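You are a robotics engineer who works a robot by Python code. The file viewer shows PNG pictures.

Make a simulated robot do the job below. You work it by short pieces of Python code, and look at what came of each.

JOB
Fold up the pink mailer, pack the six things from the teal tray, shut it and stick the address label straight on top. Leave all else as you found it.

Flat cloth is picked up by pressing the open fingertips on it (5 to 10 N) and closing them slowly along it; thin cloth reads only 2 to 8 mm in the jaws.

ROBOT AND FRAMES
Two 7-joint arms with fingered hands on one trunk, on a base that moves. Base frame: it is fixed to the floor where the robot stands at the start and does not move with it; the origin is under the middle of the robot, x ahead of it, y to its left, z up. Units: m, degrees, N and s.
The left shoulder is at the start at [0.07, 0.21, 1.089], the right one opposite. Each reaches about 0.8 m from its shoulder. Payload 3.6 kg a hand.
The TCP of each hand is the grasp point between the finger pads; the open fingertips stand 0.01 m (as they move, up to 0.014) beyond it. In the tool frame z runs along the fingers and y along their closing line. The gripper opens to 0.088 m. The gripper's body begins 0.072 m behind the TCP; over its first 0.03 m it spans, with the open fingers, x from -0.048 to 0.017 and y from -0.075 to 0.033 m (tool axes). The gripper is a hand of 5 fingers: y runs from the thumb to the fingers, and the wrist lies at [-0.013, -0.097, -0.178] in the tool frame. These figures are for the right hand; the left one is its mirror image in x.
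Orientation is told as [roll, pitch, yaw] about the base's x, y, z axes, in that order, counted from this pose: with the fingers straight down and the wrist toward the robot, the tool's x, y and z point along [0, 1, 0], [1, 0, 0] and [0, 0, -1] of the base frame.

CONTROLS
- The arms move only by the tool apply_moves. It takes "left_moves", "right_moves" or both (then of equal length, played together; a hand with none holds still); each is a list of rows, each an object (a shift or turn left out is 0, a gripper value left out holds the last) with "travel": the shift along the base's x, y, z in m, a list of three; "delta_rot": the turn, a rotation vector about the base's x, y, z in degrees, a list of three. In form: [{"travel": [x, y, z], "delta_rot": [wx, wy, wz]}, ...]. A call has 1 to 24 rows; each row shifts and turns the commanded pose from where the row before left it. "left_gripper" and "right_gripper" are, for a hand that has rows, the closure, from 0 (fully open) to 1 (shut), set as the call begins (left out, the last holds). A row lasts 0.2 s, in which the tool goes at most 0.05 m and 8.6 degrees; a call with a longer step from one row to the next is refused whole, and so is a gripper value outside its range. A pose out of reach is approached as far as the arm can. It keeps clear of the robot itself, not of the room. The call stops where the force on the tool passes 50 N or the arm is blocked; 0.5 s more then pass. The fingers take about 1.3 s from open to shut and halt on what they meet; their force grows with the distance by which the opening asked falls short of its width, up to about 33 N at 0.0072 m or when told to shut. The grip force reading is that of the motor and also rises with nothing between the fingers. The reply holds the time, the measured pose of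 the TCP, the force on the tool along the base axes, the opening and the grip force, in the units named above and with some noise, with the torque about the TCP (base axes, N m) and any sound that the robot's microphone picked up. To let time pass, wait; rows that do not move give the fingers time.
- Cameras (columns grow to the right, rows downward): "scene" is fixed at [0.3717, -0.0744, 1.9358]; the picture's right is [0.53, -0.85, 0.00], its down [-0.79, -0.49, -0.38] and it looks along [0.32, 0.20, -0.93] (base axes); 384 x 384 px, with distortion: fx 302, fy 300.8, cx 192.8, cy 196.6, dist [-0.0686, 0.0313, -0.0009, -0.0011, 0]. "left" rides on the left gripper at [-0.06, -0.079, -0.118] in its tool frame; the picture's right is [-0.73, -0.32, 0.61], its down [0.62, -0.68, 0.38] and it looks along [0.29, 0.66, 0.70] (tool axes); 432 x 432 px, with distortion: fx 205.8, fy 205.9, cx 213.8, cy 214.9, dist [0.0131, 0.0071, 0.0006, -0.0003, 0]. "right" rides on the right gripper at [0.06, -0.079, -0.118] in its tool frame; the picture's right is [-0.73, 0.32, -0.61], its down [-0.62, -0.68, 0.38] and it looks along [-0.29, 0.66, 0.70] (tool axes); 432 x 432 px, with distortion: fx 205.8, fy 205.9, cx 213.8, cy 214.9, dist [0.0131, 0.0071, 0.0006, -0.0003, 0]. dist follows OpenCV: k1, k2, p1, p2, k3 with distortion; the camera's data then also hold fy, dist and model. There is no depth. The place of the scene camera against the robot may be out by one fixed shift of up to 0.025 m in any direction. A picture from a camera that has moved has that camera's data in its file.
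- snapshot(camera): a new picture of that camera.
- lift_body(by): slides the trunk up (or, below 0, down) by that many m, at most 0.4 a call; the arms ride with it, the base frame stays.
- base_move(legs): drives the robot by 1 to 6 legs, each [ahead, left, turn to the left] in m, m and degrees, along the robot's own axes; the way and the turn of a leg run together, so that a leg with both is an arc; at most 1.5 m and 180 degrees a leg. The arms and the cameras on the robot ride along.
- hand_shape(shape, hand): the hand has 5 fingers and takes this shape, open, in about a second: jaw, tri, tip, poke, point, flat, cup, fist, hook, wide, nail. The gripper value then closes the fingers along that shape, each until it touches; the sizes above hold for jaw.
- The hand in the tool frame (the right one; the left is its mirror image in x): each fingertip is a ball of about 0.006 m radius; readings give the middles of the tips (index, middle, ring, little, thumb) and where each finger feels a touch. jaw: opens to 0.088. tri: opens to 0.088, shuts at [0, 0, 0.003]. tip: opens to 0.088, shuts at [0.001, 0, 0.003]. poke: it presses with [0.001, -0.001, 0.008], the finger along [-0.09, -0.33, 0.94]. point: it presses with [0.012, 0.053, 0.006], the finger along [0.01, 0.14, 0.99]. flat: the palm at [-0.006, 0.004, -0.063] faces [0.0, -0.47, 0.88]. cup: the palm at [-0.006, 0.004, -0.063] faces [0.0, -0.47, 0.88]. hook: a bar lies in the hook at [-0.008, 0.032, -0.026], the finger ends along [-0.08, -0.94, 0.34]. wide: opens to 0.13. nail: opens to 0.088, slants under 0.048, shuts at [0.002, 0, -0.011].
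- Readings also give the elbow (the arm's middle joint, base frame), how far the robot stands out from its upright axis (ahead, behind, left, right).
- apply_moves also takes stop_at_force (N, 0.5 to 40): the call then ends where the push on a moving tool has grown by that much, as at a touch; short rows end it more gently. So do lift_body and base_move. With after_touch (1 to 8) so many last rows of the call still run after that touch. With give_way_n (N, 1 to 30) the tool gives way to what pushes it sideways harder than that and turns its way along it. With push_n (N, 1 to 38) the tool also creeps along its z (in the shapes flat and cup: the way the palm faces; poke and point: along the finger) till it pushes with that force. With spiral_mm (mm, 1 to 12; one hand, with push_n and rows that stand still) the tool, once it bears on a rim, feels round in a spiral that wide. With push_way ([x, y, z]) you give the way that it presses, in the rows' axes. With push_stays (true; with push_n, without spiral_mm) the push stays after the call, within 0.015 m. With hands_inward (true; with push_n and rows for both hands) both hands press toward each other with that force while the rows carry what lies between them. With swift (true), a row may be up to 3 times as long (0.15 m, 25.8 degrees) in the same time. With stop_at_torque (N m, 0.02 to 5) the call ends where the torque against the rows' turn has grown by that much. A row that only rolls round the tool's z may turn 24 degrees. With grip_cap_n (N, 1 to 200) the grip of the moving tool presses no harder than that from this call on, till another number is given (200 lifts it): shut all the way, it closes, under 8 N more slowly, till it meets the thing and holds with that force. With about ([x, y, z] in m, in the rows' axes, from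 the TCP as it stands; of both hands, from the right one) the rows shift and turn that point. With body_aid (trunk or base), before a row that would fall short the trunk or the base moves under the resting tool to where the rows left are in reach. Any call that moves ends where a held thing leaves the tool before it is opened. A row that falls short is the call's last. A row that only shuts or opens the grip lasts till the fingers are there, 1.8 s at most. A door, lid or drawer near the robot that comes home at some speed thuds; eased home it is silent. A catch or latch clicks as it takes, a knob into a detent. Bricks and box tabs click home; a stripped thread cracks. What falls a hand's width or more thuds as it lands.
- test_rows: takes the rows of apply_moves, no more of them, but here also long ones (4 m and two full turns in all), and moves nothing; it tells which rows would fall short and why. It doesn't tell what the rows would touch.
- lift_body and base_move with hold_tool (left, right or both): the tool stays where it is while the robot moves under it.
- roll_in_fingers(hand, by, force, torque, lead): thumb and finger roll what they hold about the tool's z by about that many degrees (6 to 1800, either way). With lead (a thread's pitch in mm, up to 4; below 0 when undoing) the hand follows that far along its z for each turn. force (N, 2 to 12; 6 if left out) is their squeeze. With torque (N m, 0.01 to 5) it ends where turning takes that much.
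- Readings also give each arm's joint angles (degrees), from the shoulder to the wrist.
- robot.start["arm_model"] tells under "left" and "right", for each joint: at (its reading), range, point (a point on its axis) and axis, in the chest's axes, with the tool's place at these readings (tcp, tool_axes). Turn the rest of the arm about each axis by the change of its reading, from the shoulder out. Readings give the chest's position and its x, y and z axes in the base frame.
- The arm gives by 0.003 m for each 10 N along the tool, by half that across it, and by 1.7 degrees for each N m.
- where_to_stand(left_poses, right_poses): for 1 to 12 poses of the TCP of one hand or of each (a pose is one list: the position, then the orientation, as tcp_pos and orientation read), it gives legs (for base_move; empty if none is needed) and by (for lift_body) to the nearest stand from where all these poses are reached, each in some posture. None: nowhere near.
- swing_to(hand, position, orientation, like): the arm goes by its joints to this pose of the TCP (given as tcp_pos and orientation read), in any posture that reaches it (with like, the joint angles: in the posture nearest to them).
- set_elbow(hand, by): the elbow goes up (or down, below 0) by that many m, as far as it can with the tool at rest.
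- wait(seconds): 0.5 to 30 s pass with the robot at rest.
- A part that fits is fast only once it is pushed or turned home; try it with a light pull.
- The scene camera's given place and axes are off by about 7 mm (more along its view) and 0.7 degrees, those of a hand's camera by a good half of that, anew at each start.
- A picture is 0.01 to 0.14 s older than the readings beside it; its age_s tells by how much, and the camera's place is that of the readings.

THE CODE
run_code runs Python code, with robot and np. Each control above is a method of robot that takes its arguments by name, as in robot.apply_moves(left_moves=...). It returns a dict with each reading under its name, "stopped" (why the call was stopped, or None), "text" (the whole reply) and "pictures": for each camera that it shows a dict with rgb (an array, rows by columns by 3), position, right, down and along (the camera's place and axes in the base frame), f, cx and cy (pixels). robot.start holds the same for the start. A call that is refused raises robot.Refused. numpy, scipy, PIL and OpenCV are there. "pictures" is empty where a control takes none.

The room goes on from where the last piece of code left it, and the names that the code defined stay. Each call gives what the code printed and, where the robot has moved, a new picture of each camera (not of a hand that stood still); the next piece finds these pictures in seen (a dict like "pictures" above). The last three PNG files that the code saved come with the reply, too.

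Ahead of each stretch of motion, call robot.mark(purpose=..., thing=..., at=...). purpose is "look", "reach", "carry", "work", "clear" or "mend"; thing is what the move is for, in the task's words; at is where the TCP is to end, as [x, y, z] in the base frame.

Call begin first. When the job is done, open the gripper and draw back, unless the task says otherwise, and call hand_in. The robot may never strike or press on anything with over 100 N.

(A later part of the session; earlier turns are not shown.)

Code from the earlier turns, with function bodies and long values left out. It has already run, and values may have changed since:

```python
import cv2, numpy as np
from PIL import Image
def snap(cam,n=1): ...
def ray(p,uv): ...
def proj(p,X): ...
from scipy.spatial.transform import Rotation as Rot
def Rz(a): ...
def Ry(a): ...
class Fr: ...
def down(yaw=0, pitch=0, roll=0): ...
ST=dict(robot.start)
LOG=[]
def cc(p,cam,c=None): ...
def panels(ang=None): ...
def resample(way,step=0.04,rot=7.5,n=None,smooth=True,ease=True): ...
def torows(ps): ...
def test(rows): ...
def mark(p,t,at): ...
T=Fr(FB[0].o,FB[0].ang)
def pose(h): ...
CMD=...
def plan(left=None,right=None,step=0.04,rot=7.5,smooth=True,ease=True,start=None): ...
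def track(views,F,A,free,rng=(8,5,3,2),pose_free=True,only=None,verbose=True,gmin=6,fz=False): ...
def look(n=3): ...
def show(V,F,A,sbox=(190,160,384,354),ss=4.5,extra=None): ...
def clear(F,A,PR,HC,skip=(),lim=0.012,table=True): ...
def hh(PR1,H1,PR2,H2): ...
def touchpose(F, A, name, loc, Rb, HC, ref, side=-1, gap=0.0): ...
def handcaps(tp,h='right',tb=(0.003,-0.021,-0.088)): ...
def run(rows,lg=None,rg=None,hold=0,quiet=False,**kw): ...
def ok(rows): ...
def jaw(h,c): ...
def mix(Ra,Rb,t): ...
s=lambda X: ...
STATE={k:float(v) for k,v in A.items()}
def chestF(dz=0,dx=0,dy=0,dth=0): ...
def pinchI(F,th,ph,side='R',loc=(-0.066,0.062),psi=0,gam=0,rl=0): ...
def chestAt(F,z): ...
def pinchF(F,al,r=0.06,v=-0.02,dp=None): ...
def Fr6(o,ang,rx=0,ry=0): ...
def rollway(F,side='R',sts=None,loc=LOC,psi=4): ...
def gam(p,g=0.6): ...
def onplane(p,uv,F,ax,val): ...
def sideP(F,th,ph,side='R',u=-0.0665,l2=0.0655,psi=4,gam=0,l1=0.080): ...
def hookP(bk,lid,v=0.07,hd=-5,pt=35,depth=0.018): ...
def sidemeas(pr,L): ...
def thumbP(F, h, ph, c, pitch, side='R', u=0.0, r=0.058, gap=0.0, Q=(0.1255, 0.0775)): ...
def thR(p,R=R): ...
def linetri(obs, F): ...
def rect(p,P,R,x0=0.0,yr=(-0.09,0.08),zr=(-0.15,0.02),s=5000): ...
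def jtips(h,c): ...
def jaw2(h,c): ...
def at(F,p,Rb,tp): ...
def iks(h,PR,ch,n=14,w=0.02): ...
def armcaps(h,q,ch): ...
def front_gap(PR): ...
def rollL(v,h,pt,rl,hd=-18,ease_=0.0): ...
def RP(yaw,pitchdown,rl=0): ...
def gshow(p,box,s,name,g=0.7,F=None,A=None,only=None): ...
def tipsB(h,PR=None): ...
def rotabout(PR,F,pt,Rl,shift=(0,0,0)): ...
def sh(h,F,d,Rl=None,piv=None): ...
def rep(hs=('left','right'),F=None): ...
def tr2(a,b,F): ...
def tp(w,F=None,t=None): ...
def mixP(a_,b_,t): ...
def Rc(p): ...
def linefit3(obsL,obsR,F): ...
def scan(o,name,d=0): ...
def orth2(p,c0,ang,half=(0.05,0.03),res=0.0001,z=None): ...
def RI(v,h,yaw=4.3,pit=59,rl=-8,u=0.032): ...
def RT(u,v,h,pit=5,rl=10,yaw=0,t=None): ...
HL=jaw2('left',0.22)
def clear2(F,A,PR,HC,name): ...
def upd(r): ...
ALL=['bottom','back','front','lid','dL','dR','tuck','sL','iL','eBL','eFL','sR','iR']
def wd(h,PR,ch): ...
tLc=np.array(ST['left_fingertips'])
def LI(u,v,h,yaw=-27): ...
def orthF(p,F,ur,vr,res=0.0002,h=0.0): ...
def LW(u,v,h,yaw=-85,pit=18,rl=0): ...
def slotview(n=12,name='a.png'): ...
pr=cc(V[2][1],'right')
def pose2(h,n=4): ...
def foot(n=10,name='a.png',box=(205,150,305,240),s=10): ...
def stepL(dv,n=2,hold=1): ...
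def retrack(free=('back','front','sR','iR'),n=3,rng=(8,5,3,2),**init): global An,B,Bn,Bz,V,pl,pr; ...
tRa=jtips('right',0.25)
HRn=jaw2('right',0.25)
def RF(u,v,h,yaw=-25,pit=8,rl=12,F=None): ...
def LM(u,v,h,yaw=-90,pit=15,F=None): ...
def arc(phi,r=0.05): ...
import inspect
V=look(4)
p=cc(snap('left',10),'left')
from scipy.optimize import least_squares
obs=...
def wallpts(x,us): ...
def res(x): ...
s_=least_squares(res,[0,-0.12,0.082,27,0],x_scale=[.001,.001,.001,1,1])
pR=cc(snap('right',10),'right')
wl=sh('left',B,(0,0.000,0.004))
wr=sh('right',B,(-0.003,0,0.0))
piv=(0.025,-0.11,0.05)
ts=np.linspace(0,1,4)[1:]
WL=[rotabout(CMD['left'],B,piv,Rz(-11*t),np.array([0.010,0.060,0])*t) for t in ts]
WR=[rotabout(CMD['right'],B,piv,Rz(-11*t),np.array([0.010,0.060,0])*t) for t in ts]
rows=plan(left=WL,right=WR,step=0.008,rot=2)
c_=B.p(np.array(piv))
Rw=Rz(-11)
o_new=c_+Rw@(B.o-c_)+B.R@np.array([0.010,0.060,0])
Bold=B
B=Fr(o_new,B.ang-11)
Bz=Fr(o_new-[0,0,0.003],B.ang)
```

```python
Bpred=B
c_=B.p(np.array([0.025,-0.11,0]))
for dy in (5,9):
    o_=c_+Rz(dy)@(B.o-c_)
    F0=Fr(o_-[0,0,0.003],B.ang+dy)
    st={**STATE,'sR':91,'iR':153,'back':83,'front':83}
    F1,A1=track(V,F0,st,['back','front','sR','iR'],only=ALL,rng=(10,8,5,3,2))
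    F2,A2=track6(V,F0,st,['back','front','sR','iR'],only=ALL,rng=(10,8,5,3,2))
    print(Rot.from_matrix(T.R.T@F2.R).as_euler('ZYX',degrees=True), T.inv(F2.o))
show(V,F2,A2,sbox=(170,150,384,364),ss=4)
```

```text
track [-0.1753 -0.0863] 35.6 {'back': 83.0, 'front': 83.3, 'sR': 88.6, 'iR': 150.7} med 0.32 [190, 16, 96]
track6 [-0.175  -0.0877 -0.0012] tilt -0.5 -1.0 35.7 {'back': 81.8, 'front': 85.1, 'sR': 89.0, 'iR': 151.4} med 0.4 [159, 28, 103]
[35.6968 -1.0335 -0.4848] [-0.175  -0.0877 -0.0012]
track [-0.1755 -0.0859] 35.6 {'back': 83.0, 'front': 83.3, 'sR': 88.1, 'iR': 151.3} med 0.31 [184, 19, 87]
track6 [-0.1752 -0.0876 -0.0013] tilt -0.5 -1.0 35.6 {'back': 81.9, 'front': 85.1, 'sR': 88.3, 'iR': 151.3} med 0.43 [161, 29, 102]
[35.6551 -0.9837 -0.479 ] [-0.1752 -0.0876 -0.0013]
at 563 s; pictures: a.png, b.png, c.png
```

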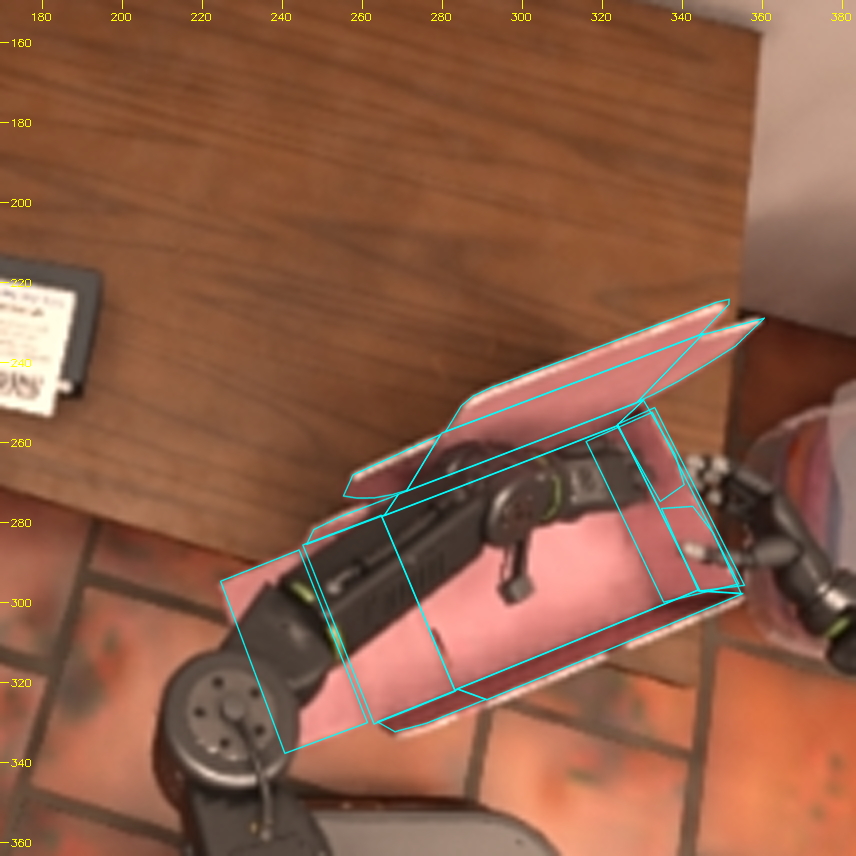

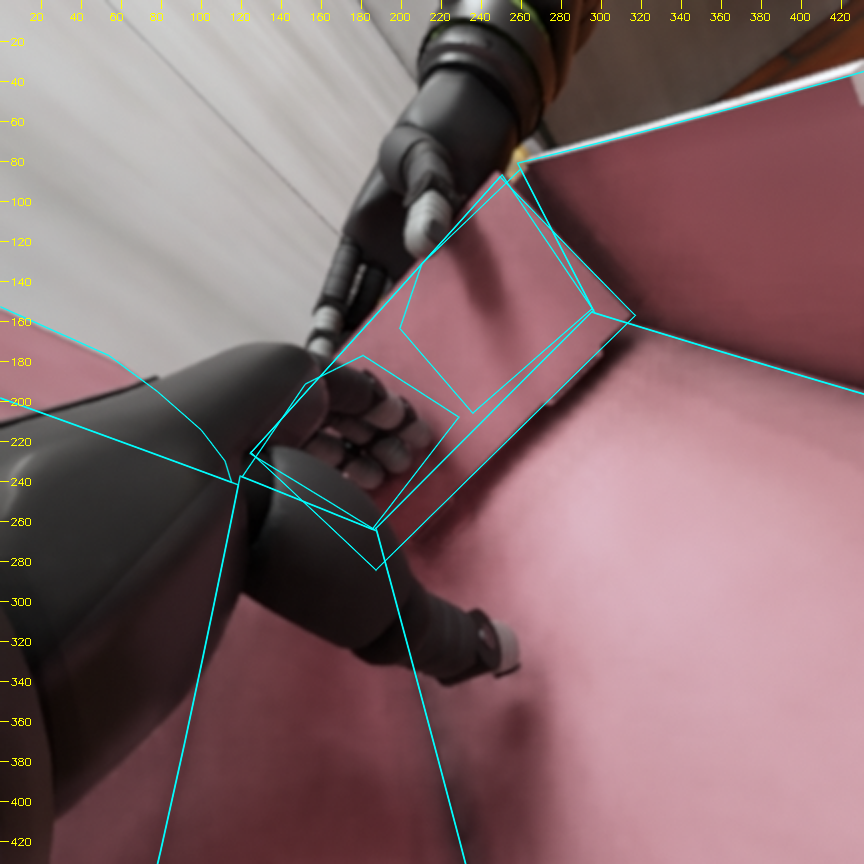

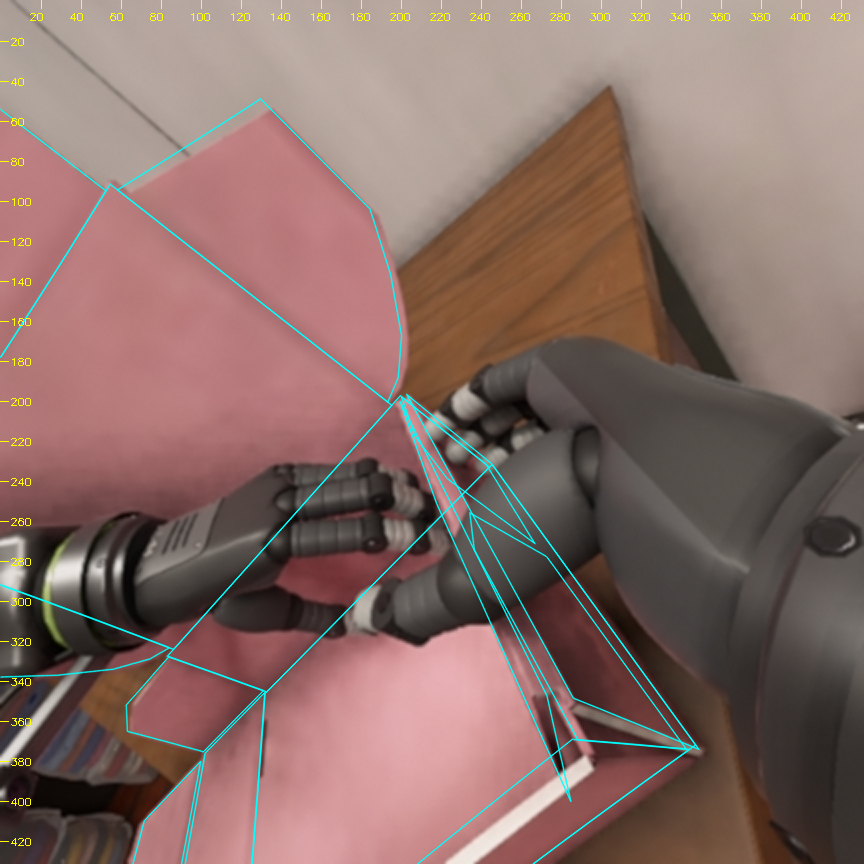

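```python
B=Fr([F1.o[0],F1.o[1],Bold.o[2]],F1.ang); Bz=F1; STATE.update(A1)
rep()
for h in ('left','right'):
    P,R=CMD[h]; print(h,B.inv(P).round(4),(B.R.T@R).round(2).tolist())
print(type(HRn),[np.shape(x) for x in HRn],np.unique(HRn[2]))
P,R=pose2('right'); X=B.inv(P+HRn[0]@R.T)
for k in np.unique(HRn[2]):
    m=HRn[2]==k
    if 'th' in str(k): print(k,np.c_[X[m],HRn[1][m]].round(3).tolist())
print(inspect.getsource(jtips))
print(tRa,tLc)
print(robot.start['arm_model']['right'])
```

```text
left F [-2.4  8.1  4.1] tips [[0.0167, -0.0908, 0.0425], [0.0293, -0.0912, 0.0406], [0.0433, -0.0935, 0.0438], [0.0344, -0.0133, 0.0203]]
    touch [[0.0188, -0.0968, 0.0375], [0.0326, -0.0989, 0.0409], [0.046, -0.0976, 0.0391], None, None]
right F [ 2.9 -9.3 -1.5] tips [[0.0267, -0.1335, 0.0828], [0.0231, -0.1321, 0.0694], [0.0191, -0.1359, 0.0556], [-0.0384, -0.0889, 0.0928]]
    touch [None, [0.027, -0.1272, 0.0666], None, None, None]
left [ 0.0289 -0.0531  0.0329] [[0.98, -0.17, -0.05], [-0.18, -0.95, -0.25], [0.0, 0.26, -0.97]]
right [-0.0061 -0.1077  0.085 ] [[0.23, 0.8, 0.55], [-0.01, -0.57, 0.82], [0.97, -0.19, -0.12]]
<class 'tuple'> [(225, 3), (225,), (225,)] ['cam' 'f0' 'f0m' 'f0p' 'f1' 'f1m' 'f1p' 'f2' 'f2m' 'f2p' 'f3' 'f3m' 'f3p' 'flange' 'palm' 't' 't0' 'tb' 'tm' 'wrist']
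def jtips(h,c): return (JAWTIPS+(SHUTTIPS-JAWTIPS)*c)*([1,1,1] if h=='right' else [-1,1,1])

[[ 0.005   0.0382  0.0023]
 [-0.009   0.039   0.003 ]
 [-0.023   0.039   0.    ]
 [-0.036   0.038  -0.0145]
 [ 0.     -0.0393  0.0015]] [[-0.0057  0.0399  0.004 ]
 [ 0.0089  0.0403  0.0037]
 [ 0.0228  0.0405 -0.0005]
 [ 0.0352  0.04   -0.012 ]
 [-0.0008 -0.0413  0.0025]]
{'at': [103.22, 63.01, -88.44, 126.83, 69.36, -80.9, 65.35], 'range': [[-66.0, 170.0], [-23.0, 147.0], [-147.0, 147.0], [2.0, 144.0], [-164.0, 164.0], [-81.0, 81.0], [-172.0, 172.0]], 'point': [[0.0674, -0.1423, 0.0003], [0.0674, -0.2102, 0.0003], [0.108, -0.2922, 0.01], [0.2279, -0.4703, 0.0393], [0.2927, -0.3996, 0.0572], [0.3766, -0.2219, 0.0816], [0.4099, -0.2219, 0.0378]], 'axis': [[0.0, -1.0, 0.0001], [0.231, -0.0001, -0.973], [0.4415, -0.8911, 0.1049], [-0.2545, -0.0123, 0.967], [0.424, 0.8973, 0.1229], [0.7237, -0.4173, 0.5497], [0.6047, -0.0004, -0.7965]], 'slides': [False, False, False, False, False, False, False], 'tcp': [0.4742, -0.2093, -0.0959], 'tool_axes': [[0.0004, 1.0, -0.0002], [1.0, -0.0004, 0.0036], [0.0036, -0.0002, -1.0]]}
at 563 s; pictures: none, as the robot has not moved
```

```python
for k in ('t','tm','t0','tb','palm','f0','f0m','f0p','f3'):
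    m=HRn[2]==k
    print(k,np.c_[X[m],HRn[1][m]].round(3).tolist()[:8])
# last log of the successful shaft press
for i in (-12,-11,-10,-9,-8):
    r=LOG[i]; print(r['time_s'],r['right_orientation'],r['right_touch'],r['right_opening'],r['right_fingertips'])
```

```text
t [[-0.039, -0.093, 0.093, 0.007], [-0.041, -0.097, 0.094, 0.007], [-0.043, -0.101, 0.095, 0.007], [-0.045, -0.105, 0.096, 0.008], [-0.048, -0.109, 0.097, 0.008]]
tm [[-0.048, -0.109, 0.097, 0.008], [-0.05, -0.113, 0.098, 0.008], [-0.052, -0.118, 0.099, 0.008], [-0.054, -0.122, 0.1, 0.008], [-0.057, -0.126, 0.101, 0.008], [-0.059, -0.131, 0.102, 0.008]]
t0 [[-0.037, -0.089, 0.092, 0.006]]
tb [[-0.059, -0.131, 0.102, 0.008], [-0.059, -0.134, 0.103, 0.009], [-0.06, -0.138, 0.104, 0.01], [-0.061, -0.142, 0.104, 0.011], [-0.061, -0.145, 0.105, 0.012], [-0.062, -0.149, 0.106, 0.012], [-0.062, -0.149, 0.106, 0.012], [-0.063, -0.152, 0.107, 0.013]]
palm [[-0.033, -0.19, 0.103, 0.012], [-0.037, -0.19, 0.103, 0.012], [-0.041, -0.189, 0.104, 0.012], [-0.045, -0.189, 0.104, 0.012], [-0.049, -0.188, 0.105, 0.012], [-0.053, -0.188, 0.106, 0.012], [-0.056, -0.188, 0.106, 0.012], [-0.06, -0.187, 0.107, 0.012]]
f0 [[0.018, -0.153, 0.086, 0.006], [0.019, -0.149, 0.085, 0.006], [0.021, -0.145, 0.084, 0.006], [0.023, -0.142, 0.084, 0.006], [0.024, -0.138, 0.083, 0.006], [0.026, -0.134, 0.082, 0.006]]
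f0m [[0.002, -0.174, 0.092, 0.008], [0.005, -0.171, 0.091, 0.008], [0.007, -0.167, 0.09, 0.008], [0.01, -0.164, 0.089, 0.008], [0.013, -0.16, 0.088, 0.008], [0.015, -0.157, 0.087, 0.008], [0.018, -0.153, 0.086, 0.008]]
f0p [[-0.033, -0.19, 0.103, 0.009], [-0.029, -0.188, 0.102, 0.009], [-0.025, -0.187, 0.1, 0.009], [-0.021, -0.185, 0.099, 0.009], [-0.017, -0.183, 0.098, 0.009], [-0.013, -0.181, 0.097, 0.009], [-0.01, -0.18, 0.095, 0.009], [-0.006, -0.178, 0.094, 0.009]]
f3 [[-0.004, -0.164, 0.046, 0.006], [-0.002, -0.161, 0.046, 0.006], [0.0, -0.157, 0.046, 0.006], [0.002, -0.154, 0.045, 0.006], [0.005, -0.151, 0.045, 0.006], [0.007, -0.147, 0.045, 0.006]]
536.0 [75.5, 10.0, 36.1] [None, [-0.01, 0.0218, 0.0023], None, None, [0.0153, -0.0342, -0.0205]] 0.0415 [[0.0056, 0.0246, 0.0028], [-0.0086, 0.0255, 0.0032], [-0.0236, 0.0338, 0.0], [-0.0359, 0.0384, -0.0098], [0.0267, -0.0274, 0.0]]
539.6 [75.5, 10.0, 36.1] [None, [-0.0102, 0.02, 0.0023], None, None, [0.0167, -0.0349, -0.0205]] 0.043 [[0.0056, 0.0246, 0.0028], [-0.0086, 0.0255, 0.0032], [-0.0236, 0.0338, 0.0], [-0.0359, 0.0384, -0.0098], [0.0261, -0.028, -0.0002]]
541.2 [75.1, 10.9, 36.1] [None, None, None, None, [0.0089, -0.0362, -0.019]] 0.0509 [[0.0049, 0.032, 0.0039], [-0.0088, 0.0298, 0.0031], [-0.0231, 0.0364, 0.001], [-0.0346, 0.0387, -0.0106], [0.0177, -0.0308, 0.0013]]
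545.0 [84.2, 11.9, 38.1] [None, None, None, None, [-0.0064, -0.0401, -0.0219]] 0.0643 [[0.0056, 0.0387, 0.0031], [-0.0092, 0.0393, 0.0027], [-0.0226, 0.0392, 0.0003], [-0.0364, 0.039, -0.0117], [-0.0011, -0.04, 0.0022]]
Traceback (most recent call last):
  File "code211", line 6, in <module>
    r=LOG[i]; print(r['time_s'],r['right_orientation'],r['right_touch'],r['right_opening'],r['right_fingertips'])
                                                       ~^^^^^^^^^^^^^^^
KeyError: 'right_touch'
at 563 s; pictures: none, as the robot has not moved
```

```python
def sound(r):
    return [ln for ln in r['text'].split('\n') if not ln.startswith(('time_s','left_','right_','trunk','robot x','stands out','chest','left joints','right joints'))]
def both(wl,wr,n=4,hold=1,**kw):
    rows={}
    if wl is not None: rows['left']=torows([mixP(CMD['left'],wl,t) for t in np.linspace(0,1,n+1)])
    if wr is not None: rows['right']=torows([mixP(CMD['right'],wr,t) for t in np.linspace(0,1,n+1)])
    t=robot.test_rows(**{h+'_moves':v for h,v in rows.items()})['text']
    assert 'every row' in t, t
    r=run(rows,hold=hold,quiet=True,**kw); print('t',r['time_s'],sound(r),'open',r['left_opening'],r['right_opening']); rep(); return r
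wr=sh('right',B,(0,0,-0.006),Ry(-7),(0.027,-0.127,0.067))
wl=sh('left',B,(0,0,-0.002))
mark('work','pink mailer: press the right inner wall home',wr[0])
r=both(wl,wr,n=5)
V=look(4); pl=cc(V[1][1],'left'); pR=cc(V[2][1],'right')
gshow(pl,(150,60,340,290),4,'a.png',g=0.8); gshow(pR,(190,170,370,410),4,'b.png',g=0.8)
```

```text
t 565.2 [] open 0.0697 0.0636
left F [-1.3  8.4  5.8] tips [[0.0169, -0.0876, 0.0392], [0.0295, -0.0903, 0.0408], [0.0437, -0.0919, 0.0436], [0.0342, -0.0111, 0.0194]]
    touch [None, [0.0336, -0.097, 0.0405], [0.0475, -0.0965, 0.0386], None, None]
right F [-0.4 -9.7  6.9] tips [[0.0248, -0.1328, 0.0803], [0.0216, -0.1313, 0.0664], [0.0206, -0.1352, 0.0524], [-0.04, -0.0887, 0.0843]]
    touch [None, [0.0252, -0.1259, 0.0638], None, None, [-0.0601, -0.1197, 0.0807]]
at 565 s; pictures: scene, right, a.png, b.png
```

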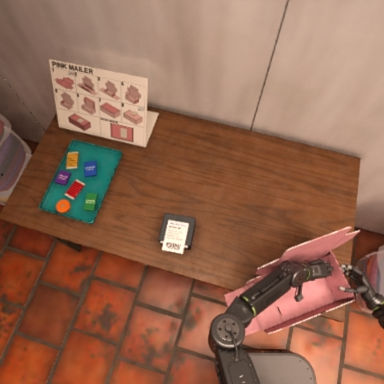

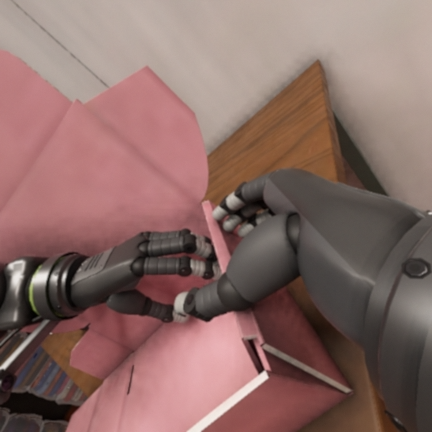

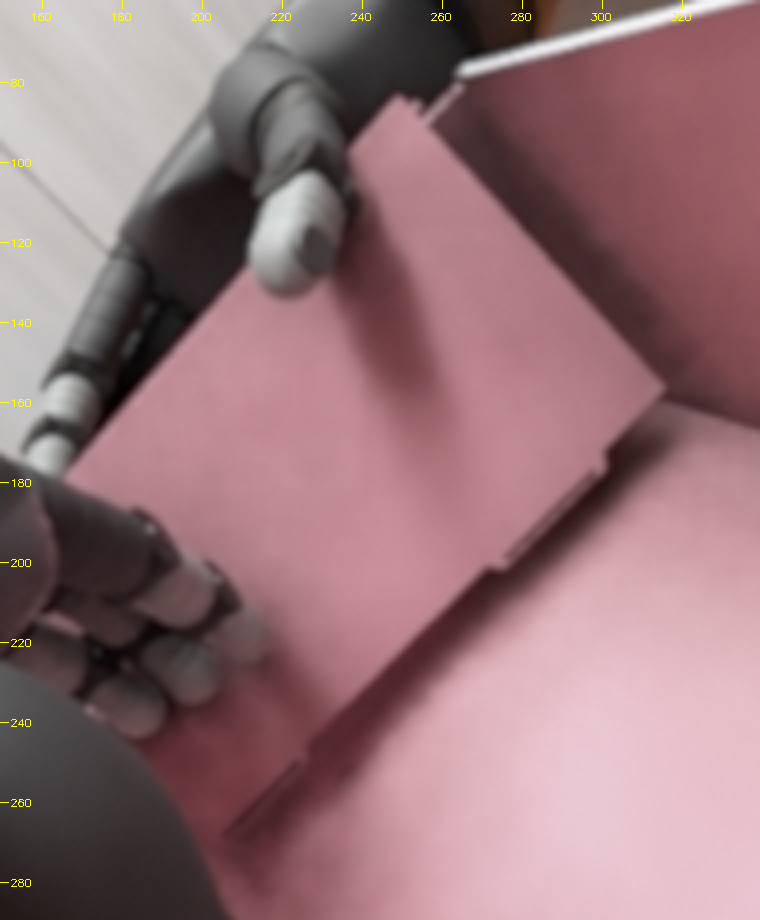

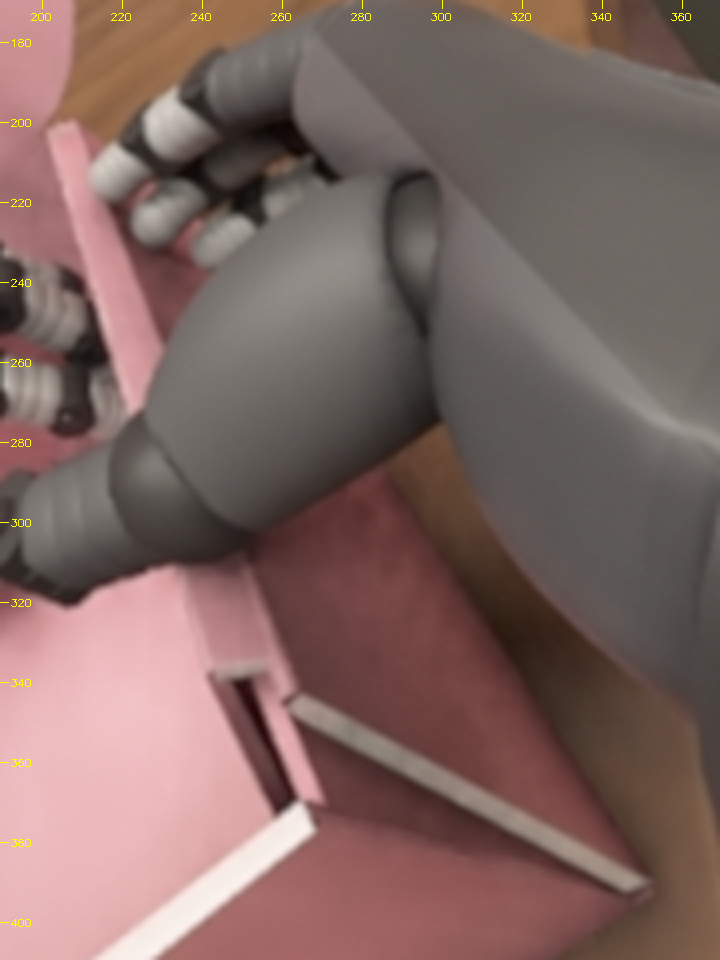

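```python
wr=sh('right',B,(0,-0.002,-0.004),Ry(-3),(0.025,-0.126,0.064))
wl=sh('left',B,(0,0.003,0.001))
r=both(wl,wr,n=4)
retrack()
pR=pr
gshow(pl,(150,60,340,290),4,'a.png',g=0.8); gshow(pR,(190,170,370,410),4,'b.png',g=0.8)
```

```text
t 566.8 [] open 0.0701 0.0663
left F [1.3 3.4 1.6] tips [[0.0164, -0.0869, 0.0396], [0.0299, -0.0903, 0.0416], [0.0436, -0.0925, 0.0457], [0.0336, -0.0103, 0.02]]
    touch [None, [0.0325, -0.0969, 0.0412], [0.0462, -0.0967, 0.0399], None, None]
right F [-3.9 -4.7 23.9] tips [[0.0242, -0.1325, 0.0796], [0.0226, -0.132, 0.064], [0.021, -0.1348, 0.0515], [-0.0404, -0.088, 0.0852]]
    touch [None, [0.0265, -0.1263, 0.0612], None, None, [-0.0615, -0.1202, 0.0803]]
track [-0.1756 -0.0847] 35.0 {'back': 83.1, 'front': 83.3, 'sR': 87.8, 'iR': 155.6} med 0.35 [167, 13, 70]
at 567 s; pictures: scene, a.png, b.png
```

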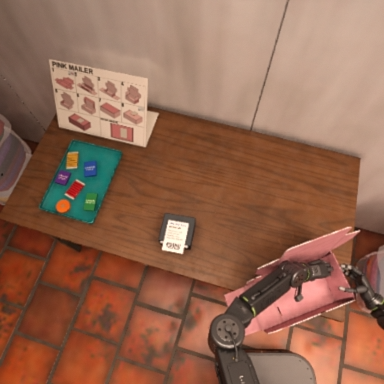

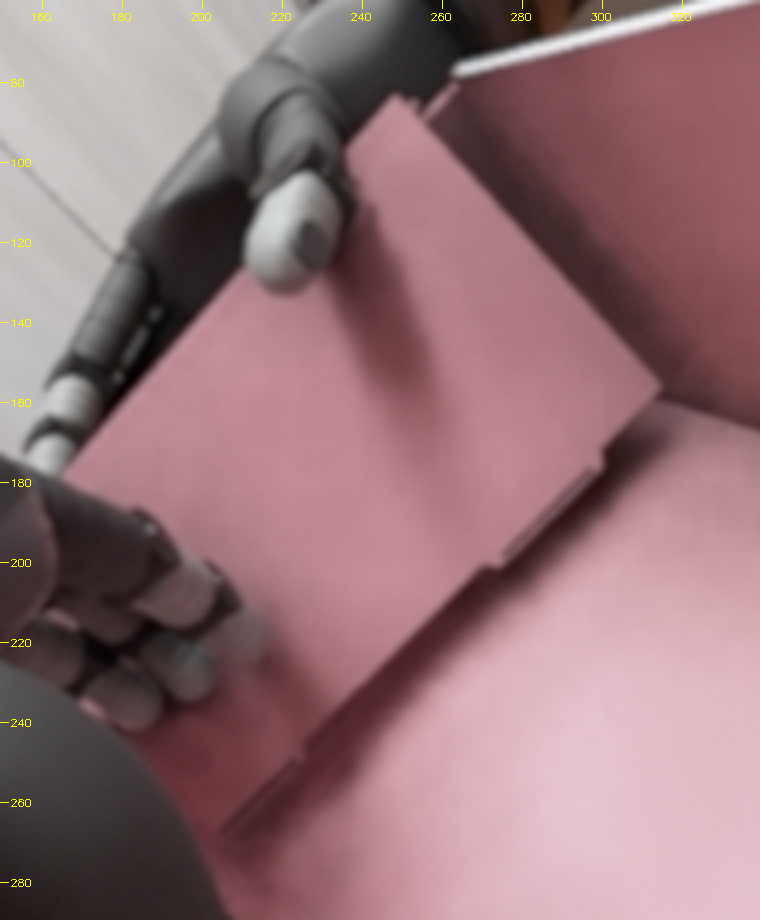

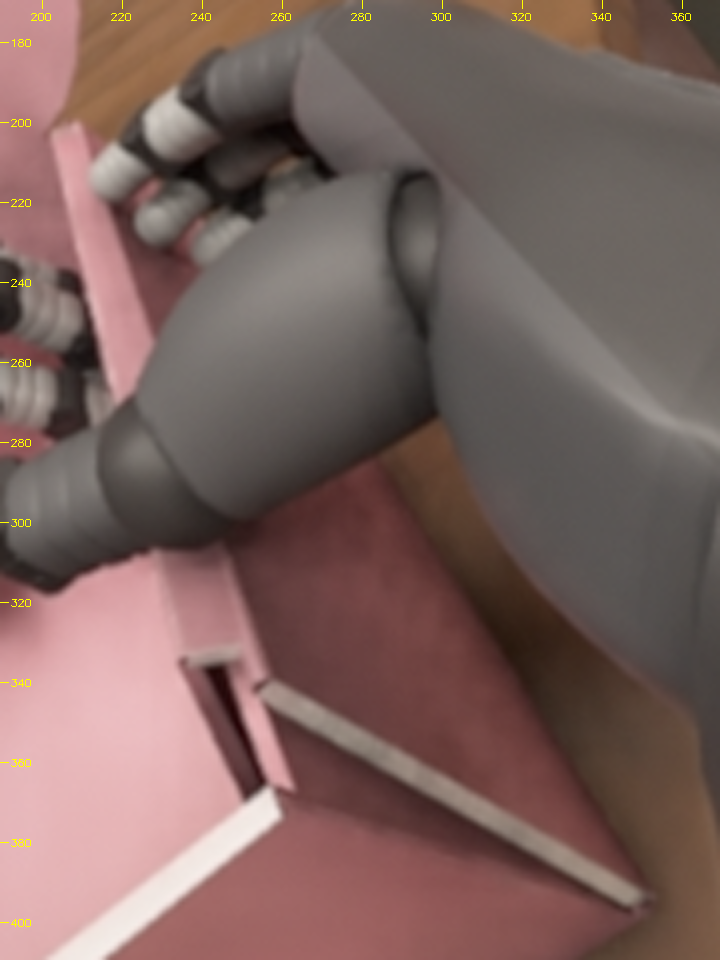

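```python
wr=sh('right',B,(0,0.0,0.003))
wl=sh('left',B,(-0.002,-0.012,-0.005))
r=both(wl,wr,n=4)
retrack()
gshow(pl,(150,60,340,290),4,'a.png',g=0.8); gshow(pr,(190,170,370,410),4,'b.png',g=0.8)
```

```text
t 568.4 [] open 0.0671 0.0699
left F [-1.9 12.9 10.4] tips [[0.0157, -0.0975, 0.0389], [0.0296, -0.098, 0.0391], [0.0432, -0.0991, 0.0425], [0.0323, -0.0219, 0.0173]]
    touch [[0.0176, -0.1045, 0.0355], [0.0311, -0.1053, 0.0385], [0.0458, -0.1049, 0.0388], None, None]
right F [-0.5 -8.3 15.2] tips [[0.0251, -0.1307, 0.0823], [0.026, -0.132, 0.0664], [0.0218, -0.1331, 0.0542], [-0.0413, -0.086, 0.0836]]
    touch [None, [0.0301, -0.1272, 0.0659], None, None, [-0.0591, -0.1205, 0.0818]]
track [-0.1751 -0.0836] 34.6 {'back': 83.5, 'front': 82.4, 'sR': 87.7, 'iR': 156.5} med 0.42 [172, 19, 82]
at 568 s; pictures: scene, right, left, a.png, b.png
```

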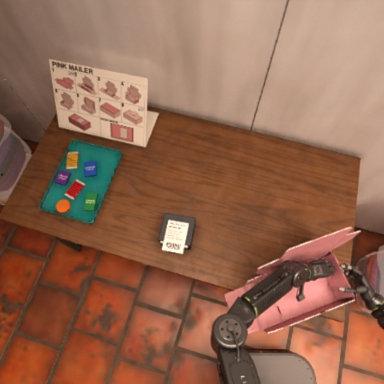

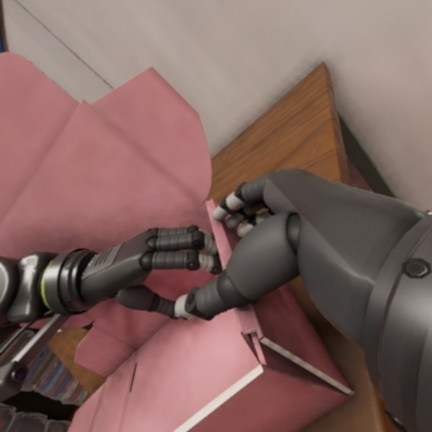

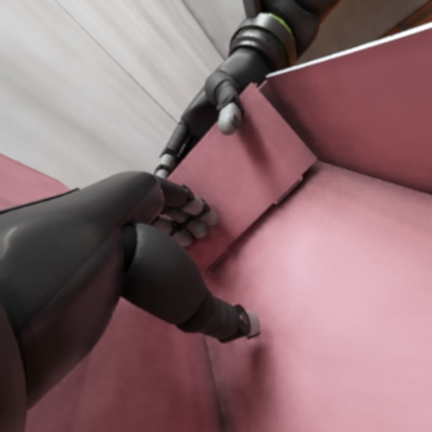

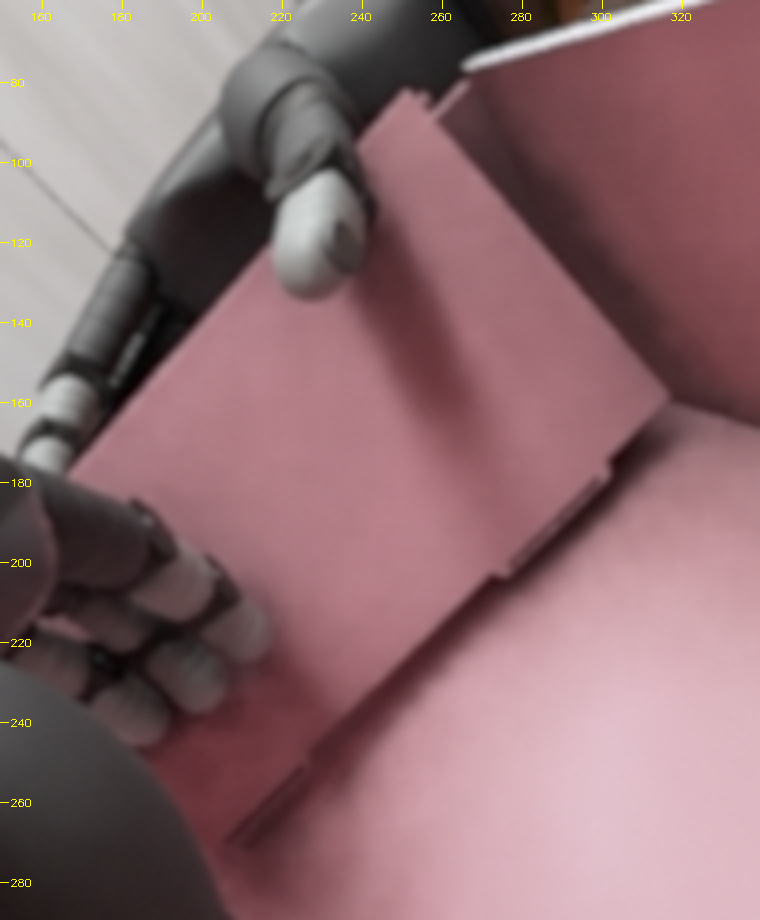

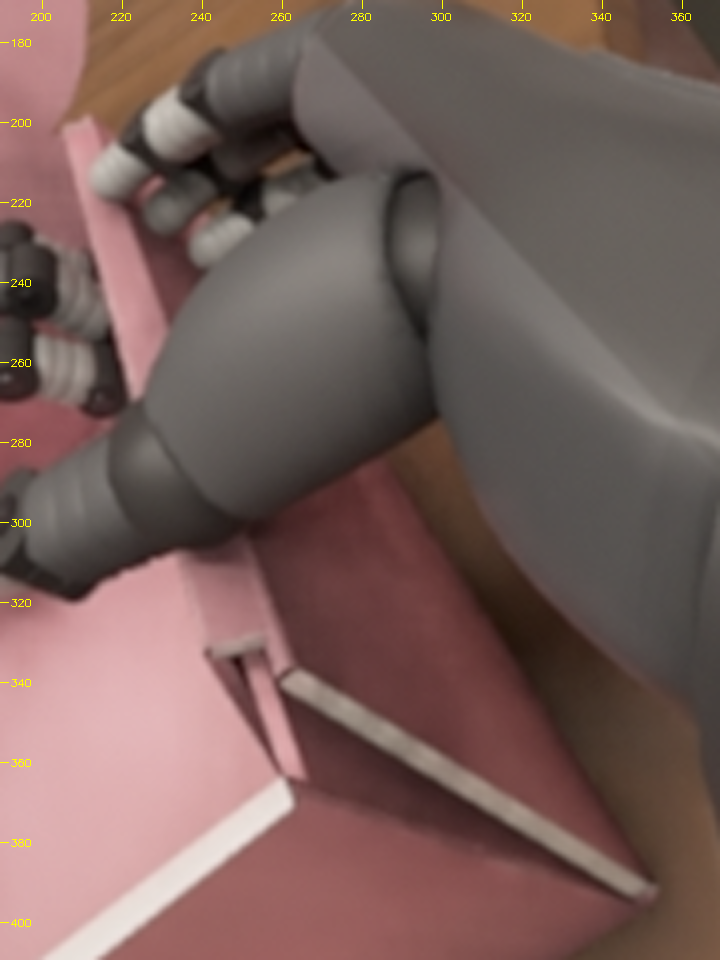

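```python
p=cc(snap('left',16),'left')
x0,y0,x1,y1=235,140,330,235
c_=255*(p['rgbf'][y0:y1,x0:x1]/200).clip(0,1)**0.8
Image.fromarray(cv2.resize(c_,None,fx=10,fy=10,interpolation=cv2.INTER_CUBIC).clip(0,255).astype(np.uint8)).save('a.png')
x0,y0,x1,y1=225,60,295,130
c_=255*(p['rgbf'][y0:y1,x0:x1]/200).clip(0,1)**0.8
Image.fromarray(cv2.resize(c_,None,fx=12,fy=12,interpolation=cv2.INTER_CUBIC).clip(0,255).astype(np.uint8)).save('b.png')
q=cc(snap('right',16),'right')
x0,y0,x1,y1=225,305,295,385
c_=255*(q['rgbf'][y0:y1,x0:x1]/230).clip(0,1)**0.8
Image.fromarray(cv2.resize(c_,None,fx=12,fy=12,interpolation=cv2.INTER_CUBIC).clip(0,255).astype(np.uint8)).save('c.png')
print(B.inv(p['position']).round(3),B.inv(q['position']).round(3))
```

```text
[-0.017  0.047  0.121] [-0.138 -0.168  0.15 ]
at 568 s; pictures: a.png, b.png, c.png
```

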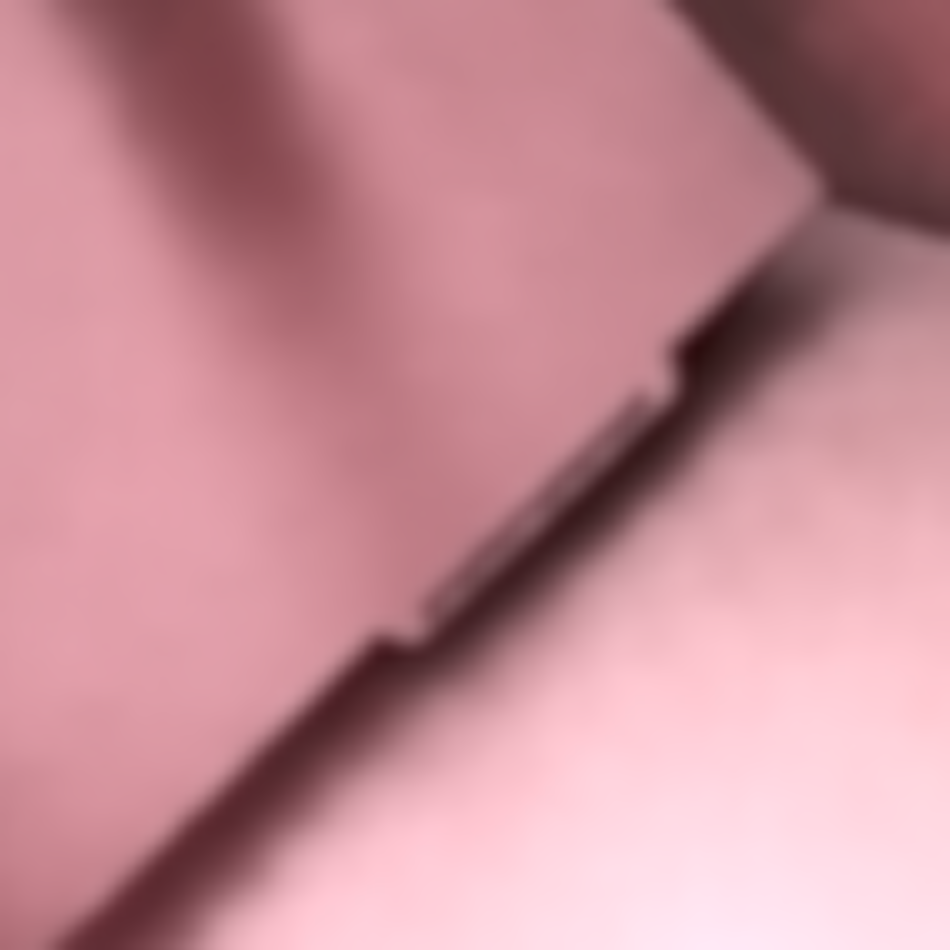

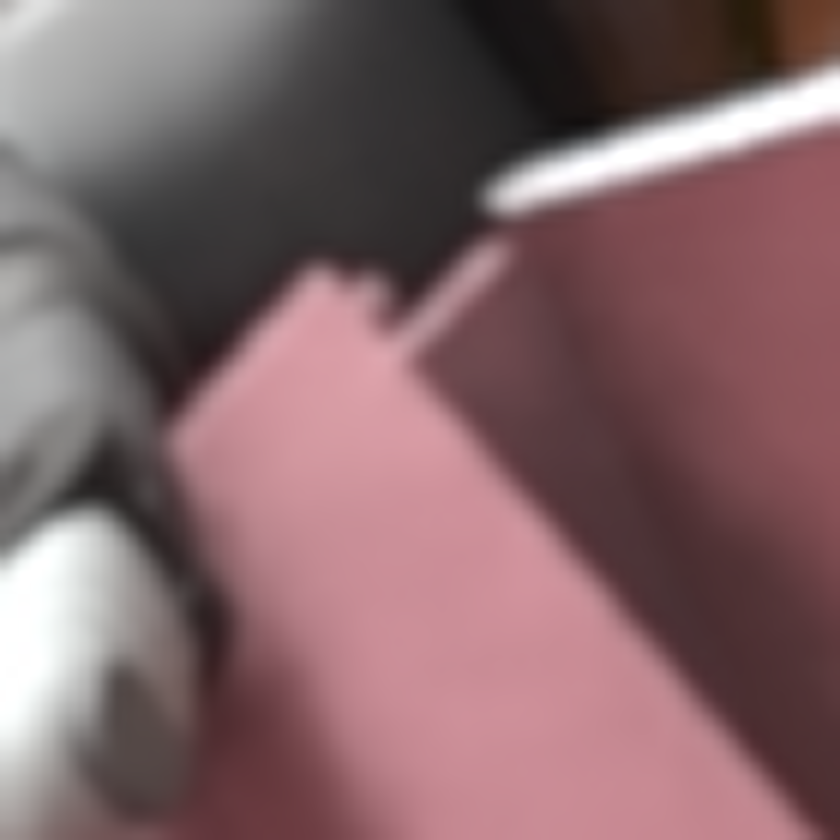

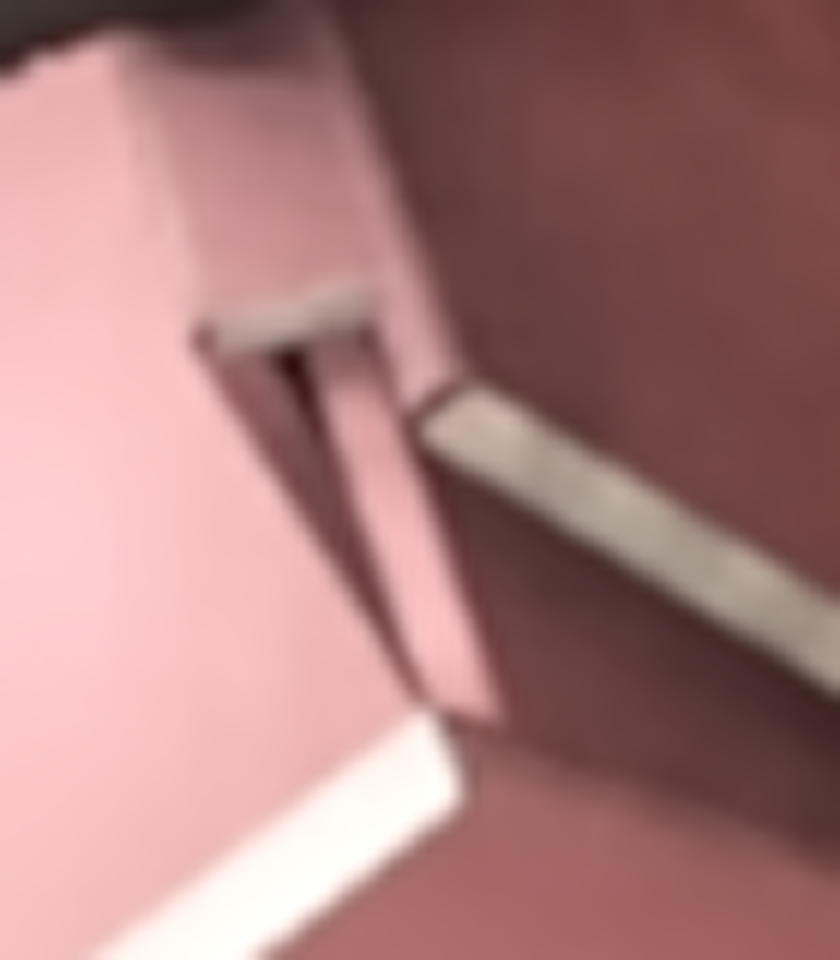

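```python
obs=[((-0.079,0.0),(251.2,81.6)),((-0.0775,0.078),(317,158.3)),((-0.0586,0.078),(301.6,175)),((-0.0286,0.078),(272.2,202.6)),((0.0286,0.078),(226,247.5))]
def res(x):
    X=np.array([B.p(q_) for q_ in wallpts(x,[o[0] for o in obs])])
    e=(np.array([proj(p,q_) for q_ in X]).reshape(-1,2)-np.array([o[1] for o in obs])).ravel()
    return e
s_=least_squares(res,[0,-0.12,0.082,27,0],x_scale=[.001,.001,.001,1,1]); print(s_.x.round(4),s_.fun.round(1))
print(wallpts(s_.x,[(0,0),(0,0.078),(0,0.081)]).round(4))
def onU(pic,px,u):
    c=B.inv(pic['position']); d=B.R.T@ray(pic,px); return (c+d*(u-c[0])/d[0]).round(4)
for nm,px in (('bridge inner top',(241.9,331.6)),('bridge outer top',(255.8,327.4)),('bridge inner low',(243.5,334.5)),('bridge outer low',(256.3,331))): print(nm,onU(q,px,-0.079))
for nm,px in (('outer wall top out',(263.7,336.2)),('outer wall top in',(259.5,340)),('outer wall foot',(353,391))): print(nm,onU(q,px,-0.082))
print([ (r['time_s'],list(r.get('pictures',{}).keys())) for r in LOG[-22:]])
```

```text
[-0.0013 -0.1222  0.0817 20.4348 -0.0155] [ 0.2  0.1  0.9 -0.2 -1.7  0.6  0.7 -0.8 -0.2  0.4]
[[-0.0013 -0.1222  0.0817]
 [-0.0013 -0.0949  0.0086]
 [-0.0013 -0.0939  0.0058]]
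bridge inner top [-0.079  -0.1211  0.0792]
bridge outer top [-0.079  -0.1264  0.0758]
bridge inner low [-0.079  -0.1202  0.0772]
bridge outer low [-0.079  -0.125   0.0739]
outer wall top out [-0.082  -0.1269  0.0726]
outer wall top in [-0.082  -0.1242  0.0724]
outer wall foot [-0.082  -0.1263 -0.0049]
[(519.3, []), (521.5, []), (523.4, []), (525.9, []), (528.7, []), (530.9, []), (533.6, []), (536.0, []), (539.6, []), (541.2, []), (545.0, []), (546.4, []), (548.8, []), (551.1, []), (552.6, []), (556.6, []), (559.6, []), (560.8, []), (563.4, []), (565.2, []), (566.8, []), (568.4, [])]
at 568 s; pictures: none, as the robot has not moved
```

```python
for r in LOG:
    if 186<r['time_s']<235: print(r['time_s'],r['left_tcp_pos'],r['left_orientation'],r['left_wrist_force'],r['left_opening'],r['left_joint angles'])
print(ST['left_joint angles'],ST['right_joint angles'],[k for k in ST.keys()])
print(np.unique(HL[2]))
```

```text
187.0 [0.6634, -0.287, 0.791] [0.0, -0.1, 0.6] [1.4, -1.7, 12.0] 0.0 [20.6, 15.2, -37.1, 90.4, 20.6, -61.1, 6.1]
190.6 [0.8654, -0.102, 0.9775] [0.1, -21.7, 26.3] [-0.2, -0.8, 0.1] 0.0814 [61.6, 4.4, -36.8, 42.5, 13.2, -40.5, 24.2]
200.4 [0.6816, -0.2264, 1.0624] [0.2, -30.4, 26.1] [1.0, -0.9, 6.2] 0.0806 [33.2, 22.6, -35.7, 122.2, -0.6, -79.3, 39.1]
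214.7 [0.6819, -0.2243, 1.0585] [0.3, -29.8, 26.1] [0.4, -0.3, 0.6] 0.0797 [33.2, 22.7, -35.7, 122.1, -0.3, -79.6, 39.1]
234.1 [0.7546, -0.4247, 0.8802] [0.1, 20.0, -53.8] [1.0, 0.3, -0.3] 0.0797 [72.7, -6.5, -90.3, 50.5, 83.7, -65.3, -29.4]
[66.0, 20.4, -91.0, 73.1, 109.5, -29.9, -50.2] [35.5, 54.7, -75.4, 96.4, 72.6, 23.0, 75.7] ['stopped', 'text', 'time_s', 'left_tcp_pos', 'left_orientation', 'left_wrist_force', 'left_moment', 'left_opening', 'left_finger_force', 'left_shape', 'left_fingertips', 'left_joint angles', 'left_elbow', 'right_tcp_pos', 'right_orientation', 'right_wrist_force', 'right_moment', 'right_opening', 'right_finger_force', 'right_shape', 'right_fingertips', 'right_joint angles', 'right_elbow', 'trunk travel left (down, up)', 'robot x, y, heading', 'stands out', 'chest position', 'chest axes', 'pictures', 'arm_model', "left joints allow a turn about the tool's z of", 'stopped in row 7 (left hand)', 'left_still pressing with', 'left_touch', "right joints allow a turn about the tool's z of", 'right_touch', 'right_still pressing with', 'left hand out of reach, approached as far as the arm can', 'stopped in row 4 (left hand)', 'stopped in row 5 (left hand)', 'stopped in row 4 (right hand)']
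['cam' 'f0' 'f0m' 'f0p' 'f1' 'f1m' 'f1p' 'f2' 'f2m' 'f2p' 'f3' 'f3m' 'f3p' 'flange' 'palm' 't' 't0' 'tb' 'tm' 'wrist']
at 568 s; pictures: none, as the robot has not moved
```

```python
def edgeP(bk,lid,tk,v=-0.03):
    M,_=panels({**STATE,'back':bk,'lid':lid,'tuck':tk})['tuck']; return M[:3,:3]@[0.077,v,0]+M[:3,3]
def hk(bk,lid,tk,v=-0.03,hd=-10,pt=42,depth=0.02,d=(0,0,0)):
    R=down(hd,pt); ref=np.array([0.003,0.040-0.005,0.003-depth]); return B.p(edgeP(bk,lid,tk,v)-R@ref+np.array(d)),B.r(R)
print(edgeP(83.3,-1,0),edgeP(88,22,7))
w1=sh('left',B,(0,0.022,0.012))
w2=at(B,(0.015,-0.055,0.10),down(-85,18,0),tLc[1])
w3=at(B,(0.035,-0.035,0.24),down(-40,32,0),tLc[1])
w4=hk(83.3,-1,0,d=(-0.02,0,0.035))
w5=hk(83.3,-1,0,d=(0.012,0,0.022))
w6=hk(83.3,-1,0,d=(0.006,0,0.0))
way=[w1,w2,w3,w4,w5]
A_={**STATE,'iR':135}
for w in resample([CMD['left']]+way+[w6],0.03,7)[2:]:
    print(tp(w,B,tLc)[1].round(3),clear(Bz,A_,w,HL,lim=0.02),hh(w,HL,pose('right'),HRn))
rows=plan(left=way); test(rows)
test(plan(left=way+[w6,hk(86,10,3),hk(89,25,8),hk(90,40,12)]))
```

```text
[ 0.1215 -0.03    0.3108] [-0.0058 -0.03    0.2955]
[ 0.023 -0.072  0.059] {'lid': (19, 'wrist'), 'dL': (19, 'wrist'), 'iR': (14, 'f1')} (38, 'f0m', 't0')
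[ 0.016 -0.059  0.083] {} (39, 'f0', 't0')
[ 0.016 -0.055  0.108] {} (48, 'f0', 't0')
[ 0.02  -0.053  0.13 ] {} (62, 'f0', 't0')
[ 0.023 -0.051  0.15 ] {} (79, 'f0', 't0')
[ 0.026 -0.048  0.17 ] {} (97, 'f0', 't0')
[ 0.029 -0.045  0.189] {} (112, 't0', 't0')
[ 0.032 -0.041  0.208] {} (119, 't0', 't0')
[ 0.034 -0.038  0.227] {} (128, 't0', 't0')
[ 0.036 -0.034  0.248] {} (140, 't0', 't0')
[ 0.046 -0.031  0.273] {} (157, 't0', 't0')
[ 0.063 -0.03   0.297] {} (176, 't0', 't0')
[ 0.084 -0.029  0.318] {} (195, 'cam', 'cam')
[ 0.108 -0.028  0.332] {} (196, 'cam', 'cam')
[ 0.135 -0.028  0.331] {'tuck': (19, 'f0')} (198, 'cam', 'cam')
[ 0.151 -0.027  0.312] {'tuck': (17, 't0')} (190, 'cam', 'cam')
[ 0.146 -0.027  0.299] {'tuck': (4, 'f0m')} (178, 'cam', 'cam')
TEST 15 rows: left hand would fall short: row 11, 12, 13 (row 11: the arm would meet the robot's body; short by 0.016 m and 4.0 degrees; another posture of the arm reaches the last pose; with body_aid the robot looks for a place from which the rows are in reach)
left fingertips at the last pose, as now bent (base frame): [[0.804, -0.27, 1.105], [0.794, -0.26, 1.104], [0.783, -0.251, 1.106], [0.769, -0.245, 1.116], [0.755, -0.305, 1.051]]
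TEST 22 rows: left hand would fall short: row 19, 20, 21, 22 (row 19: the arm would meet the robot's body; short by 0.037 m and 0.0 degrees; the last pose is in reach with the trunk moved by 0.1 m; with body_aid the robot looks for a place from which the rows are in reach)
left fingertips at the last pose, as now bent (base frame): [[0.668, -0.436, 1.018], [0.657, -0.427, 1.017], [0.647, -0.418, 1.019], [0.633, -0.412, 1.03], [0.619, -0.472, 0.964]]
at 568 s; pictures: scene
```

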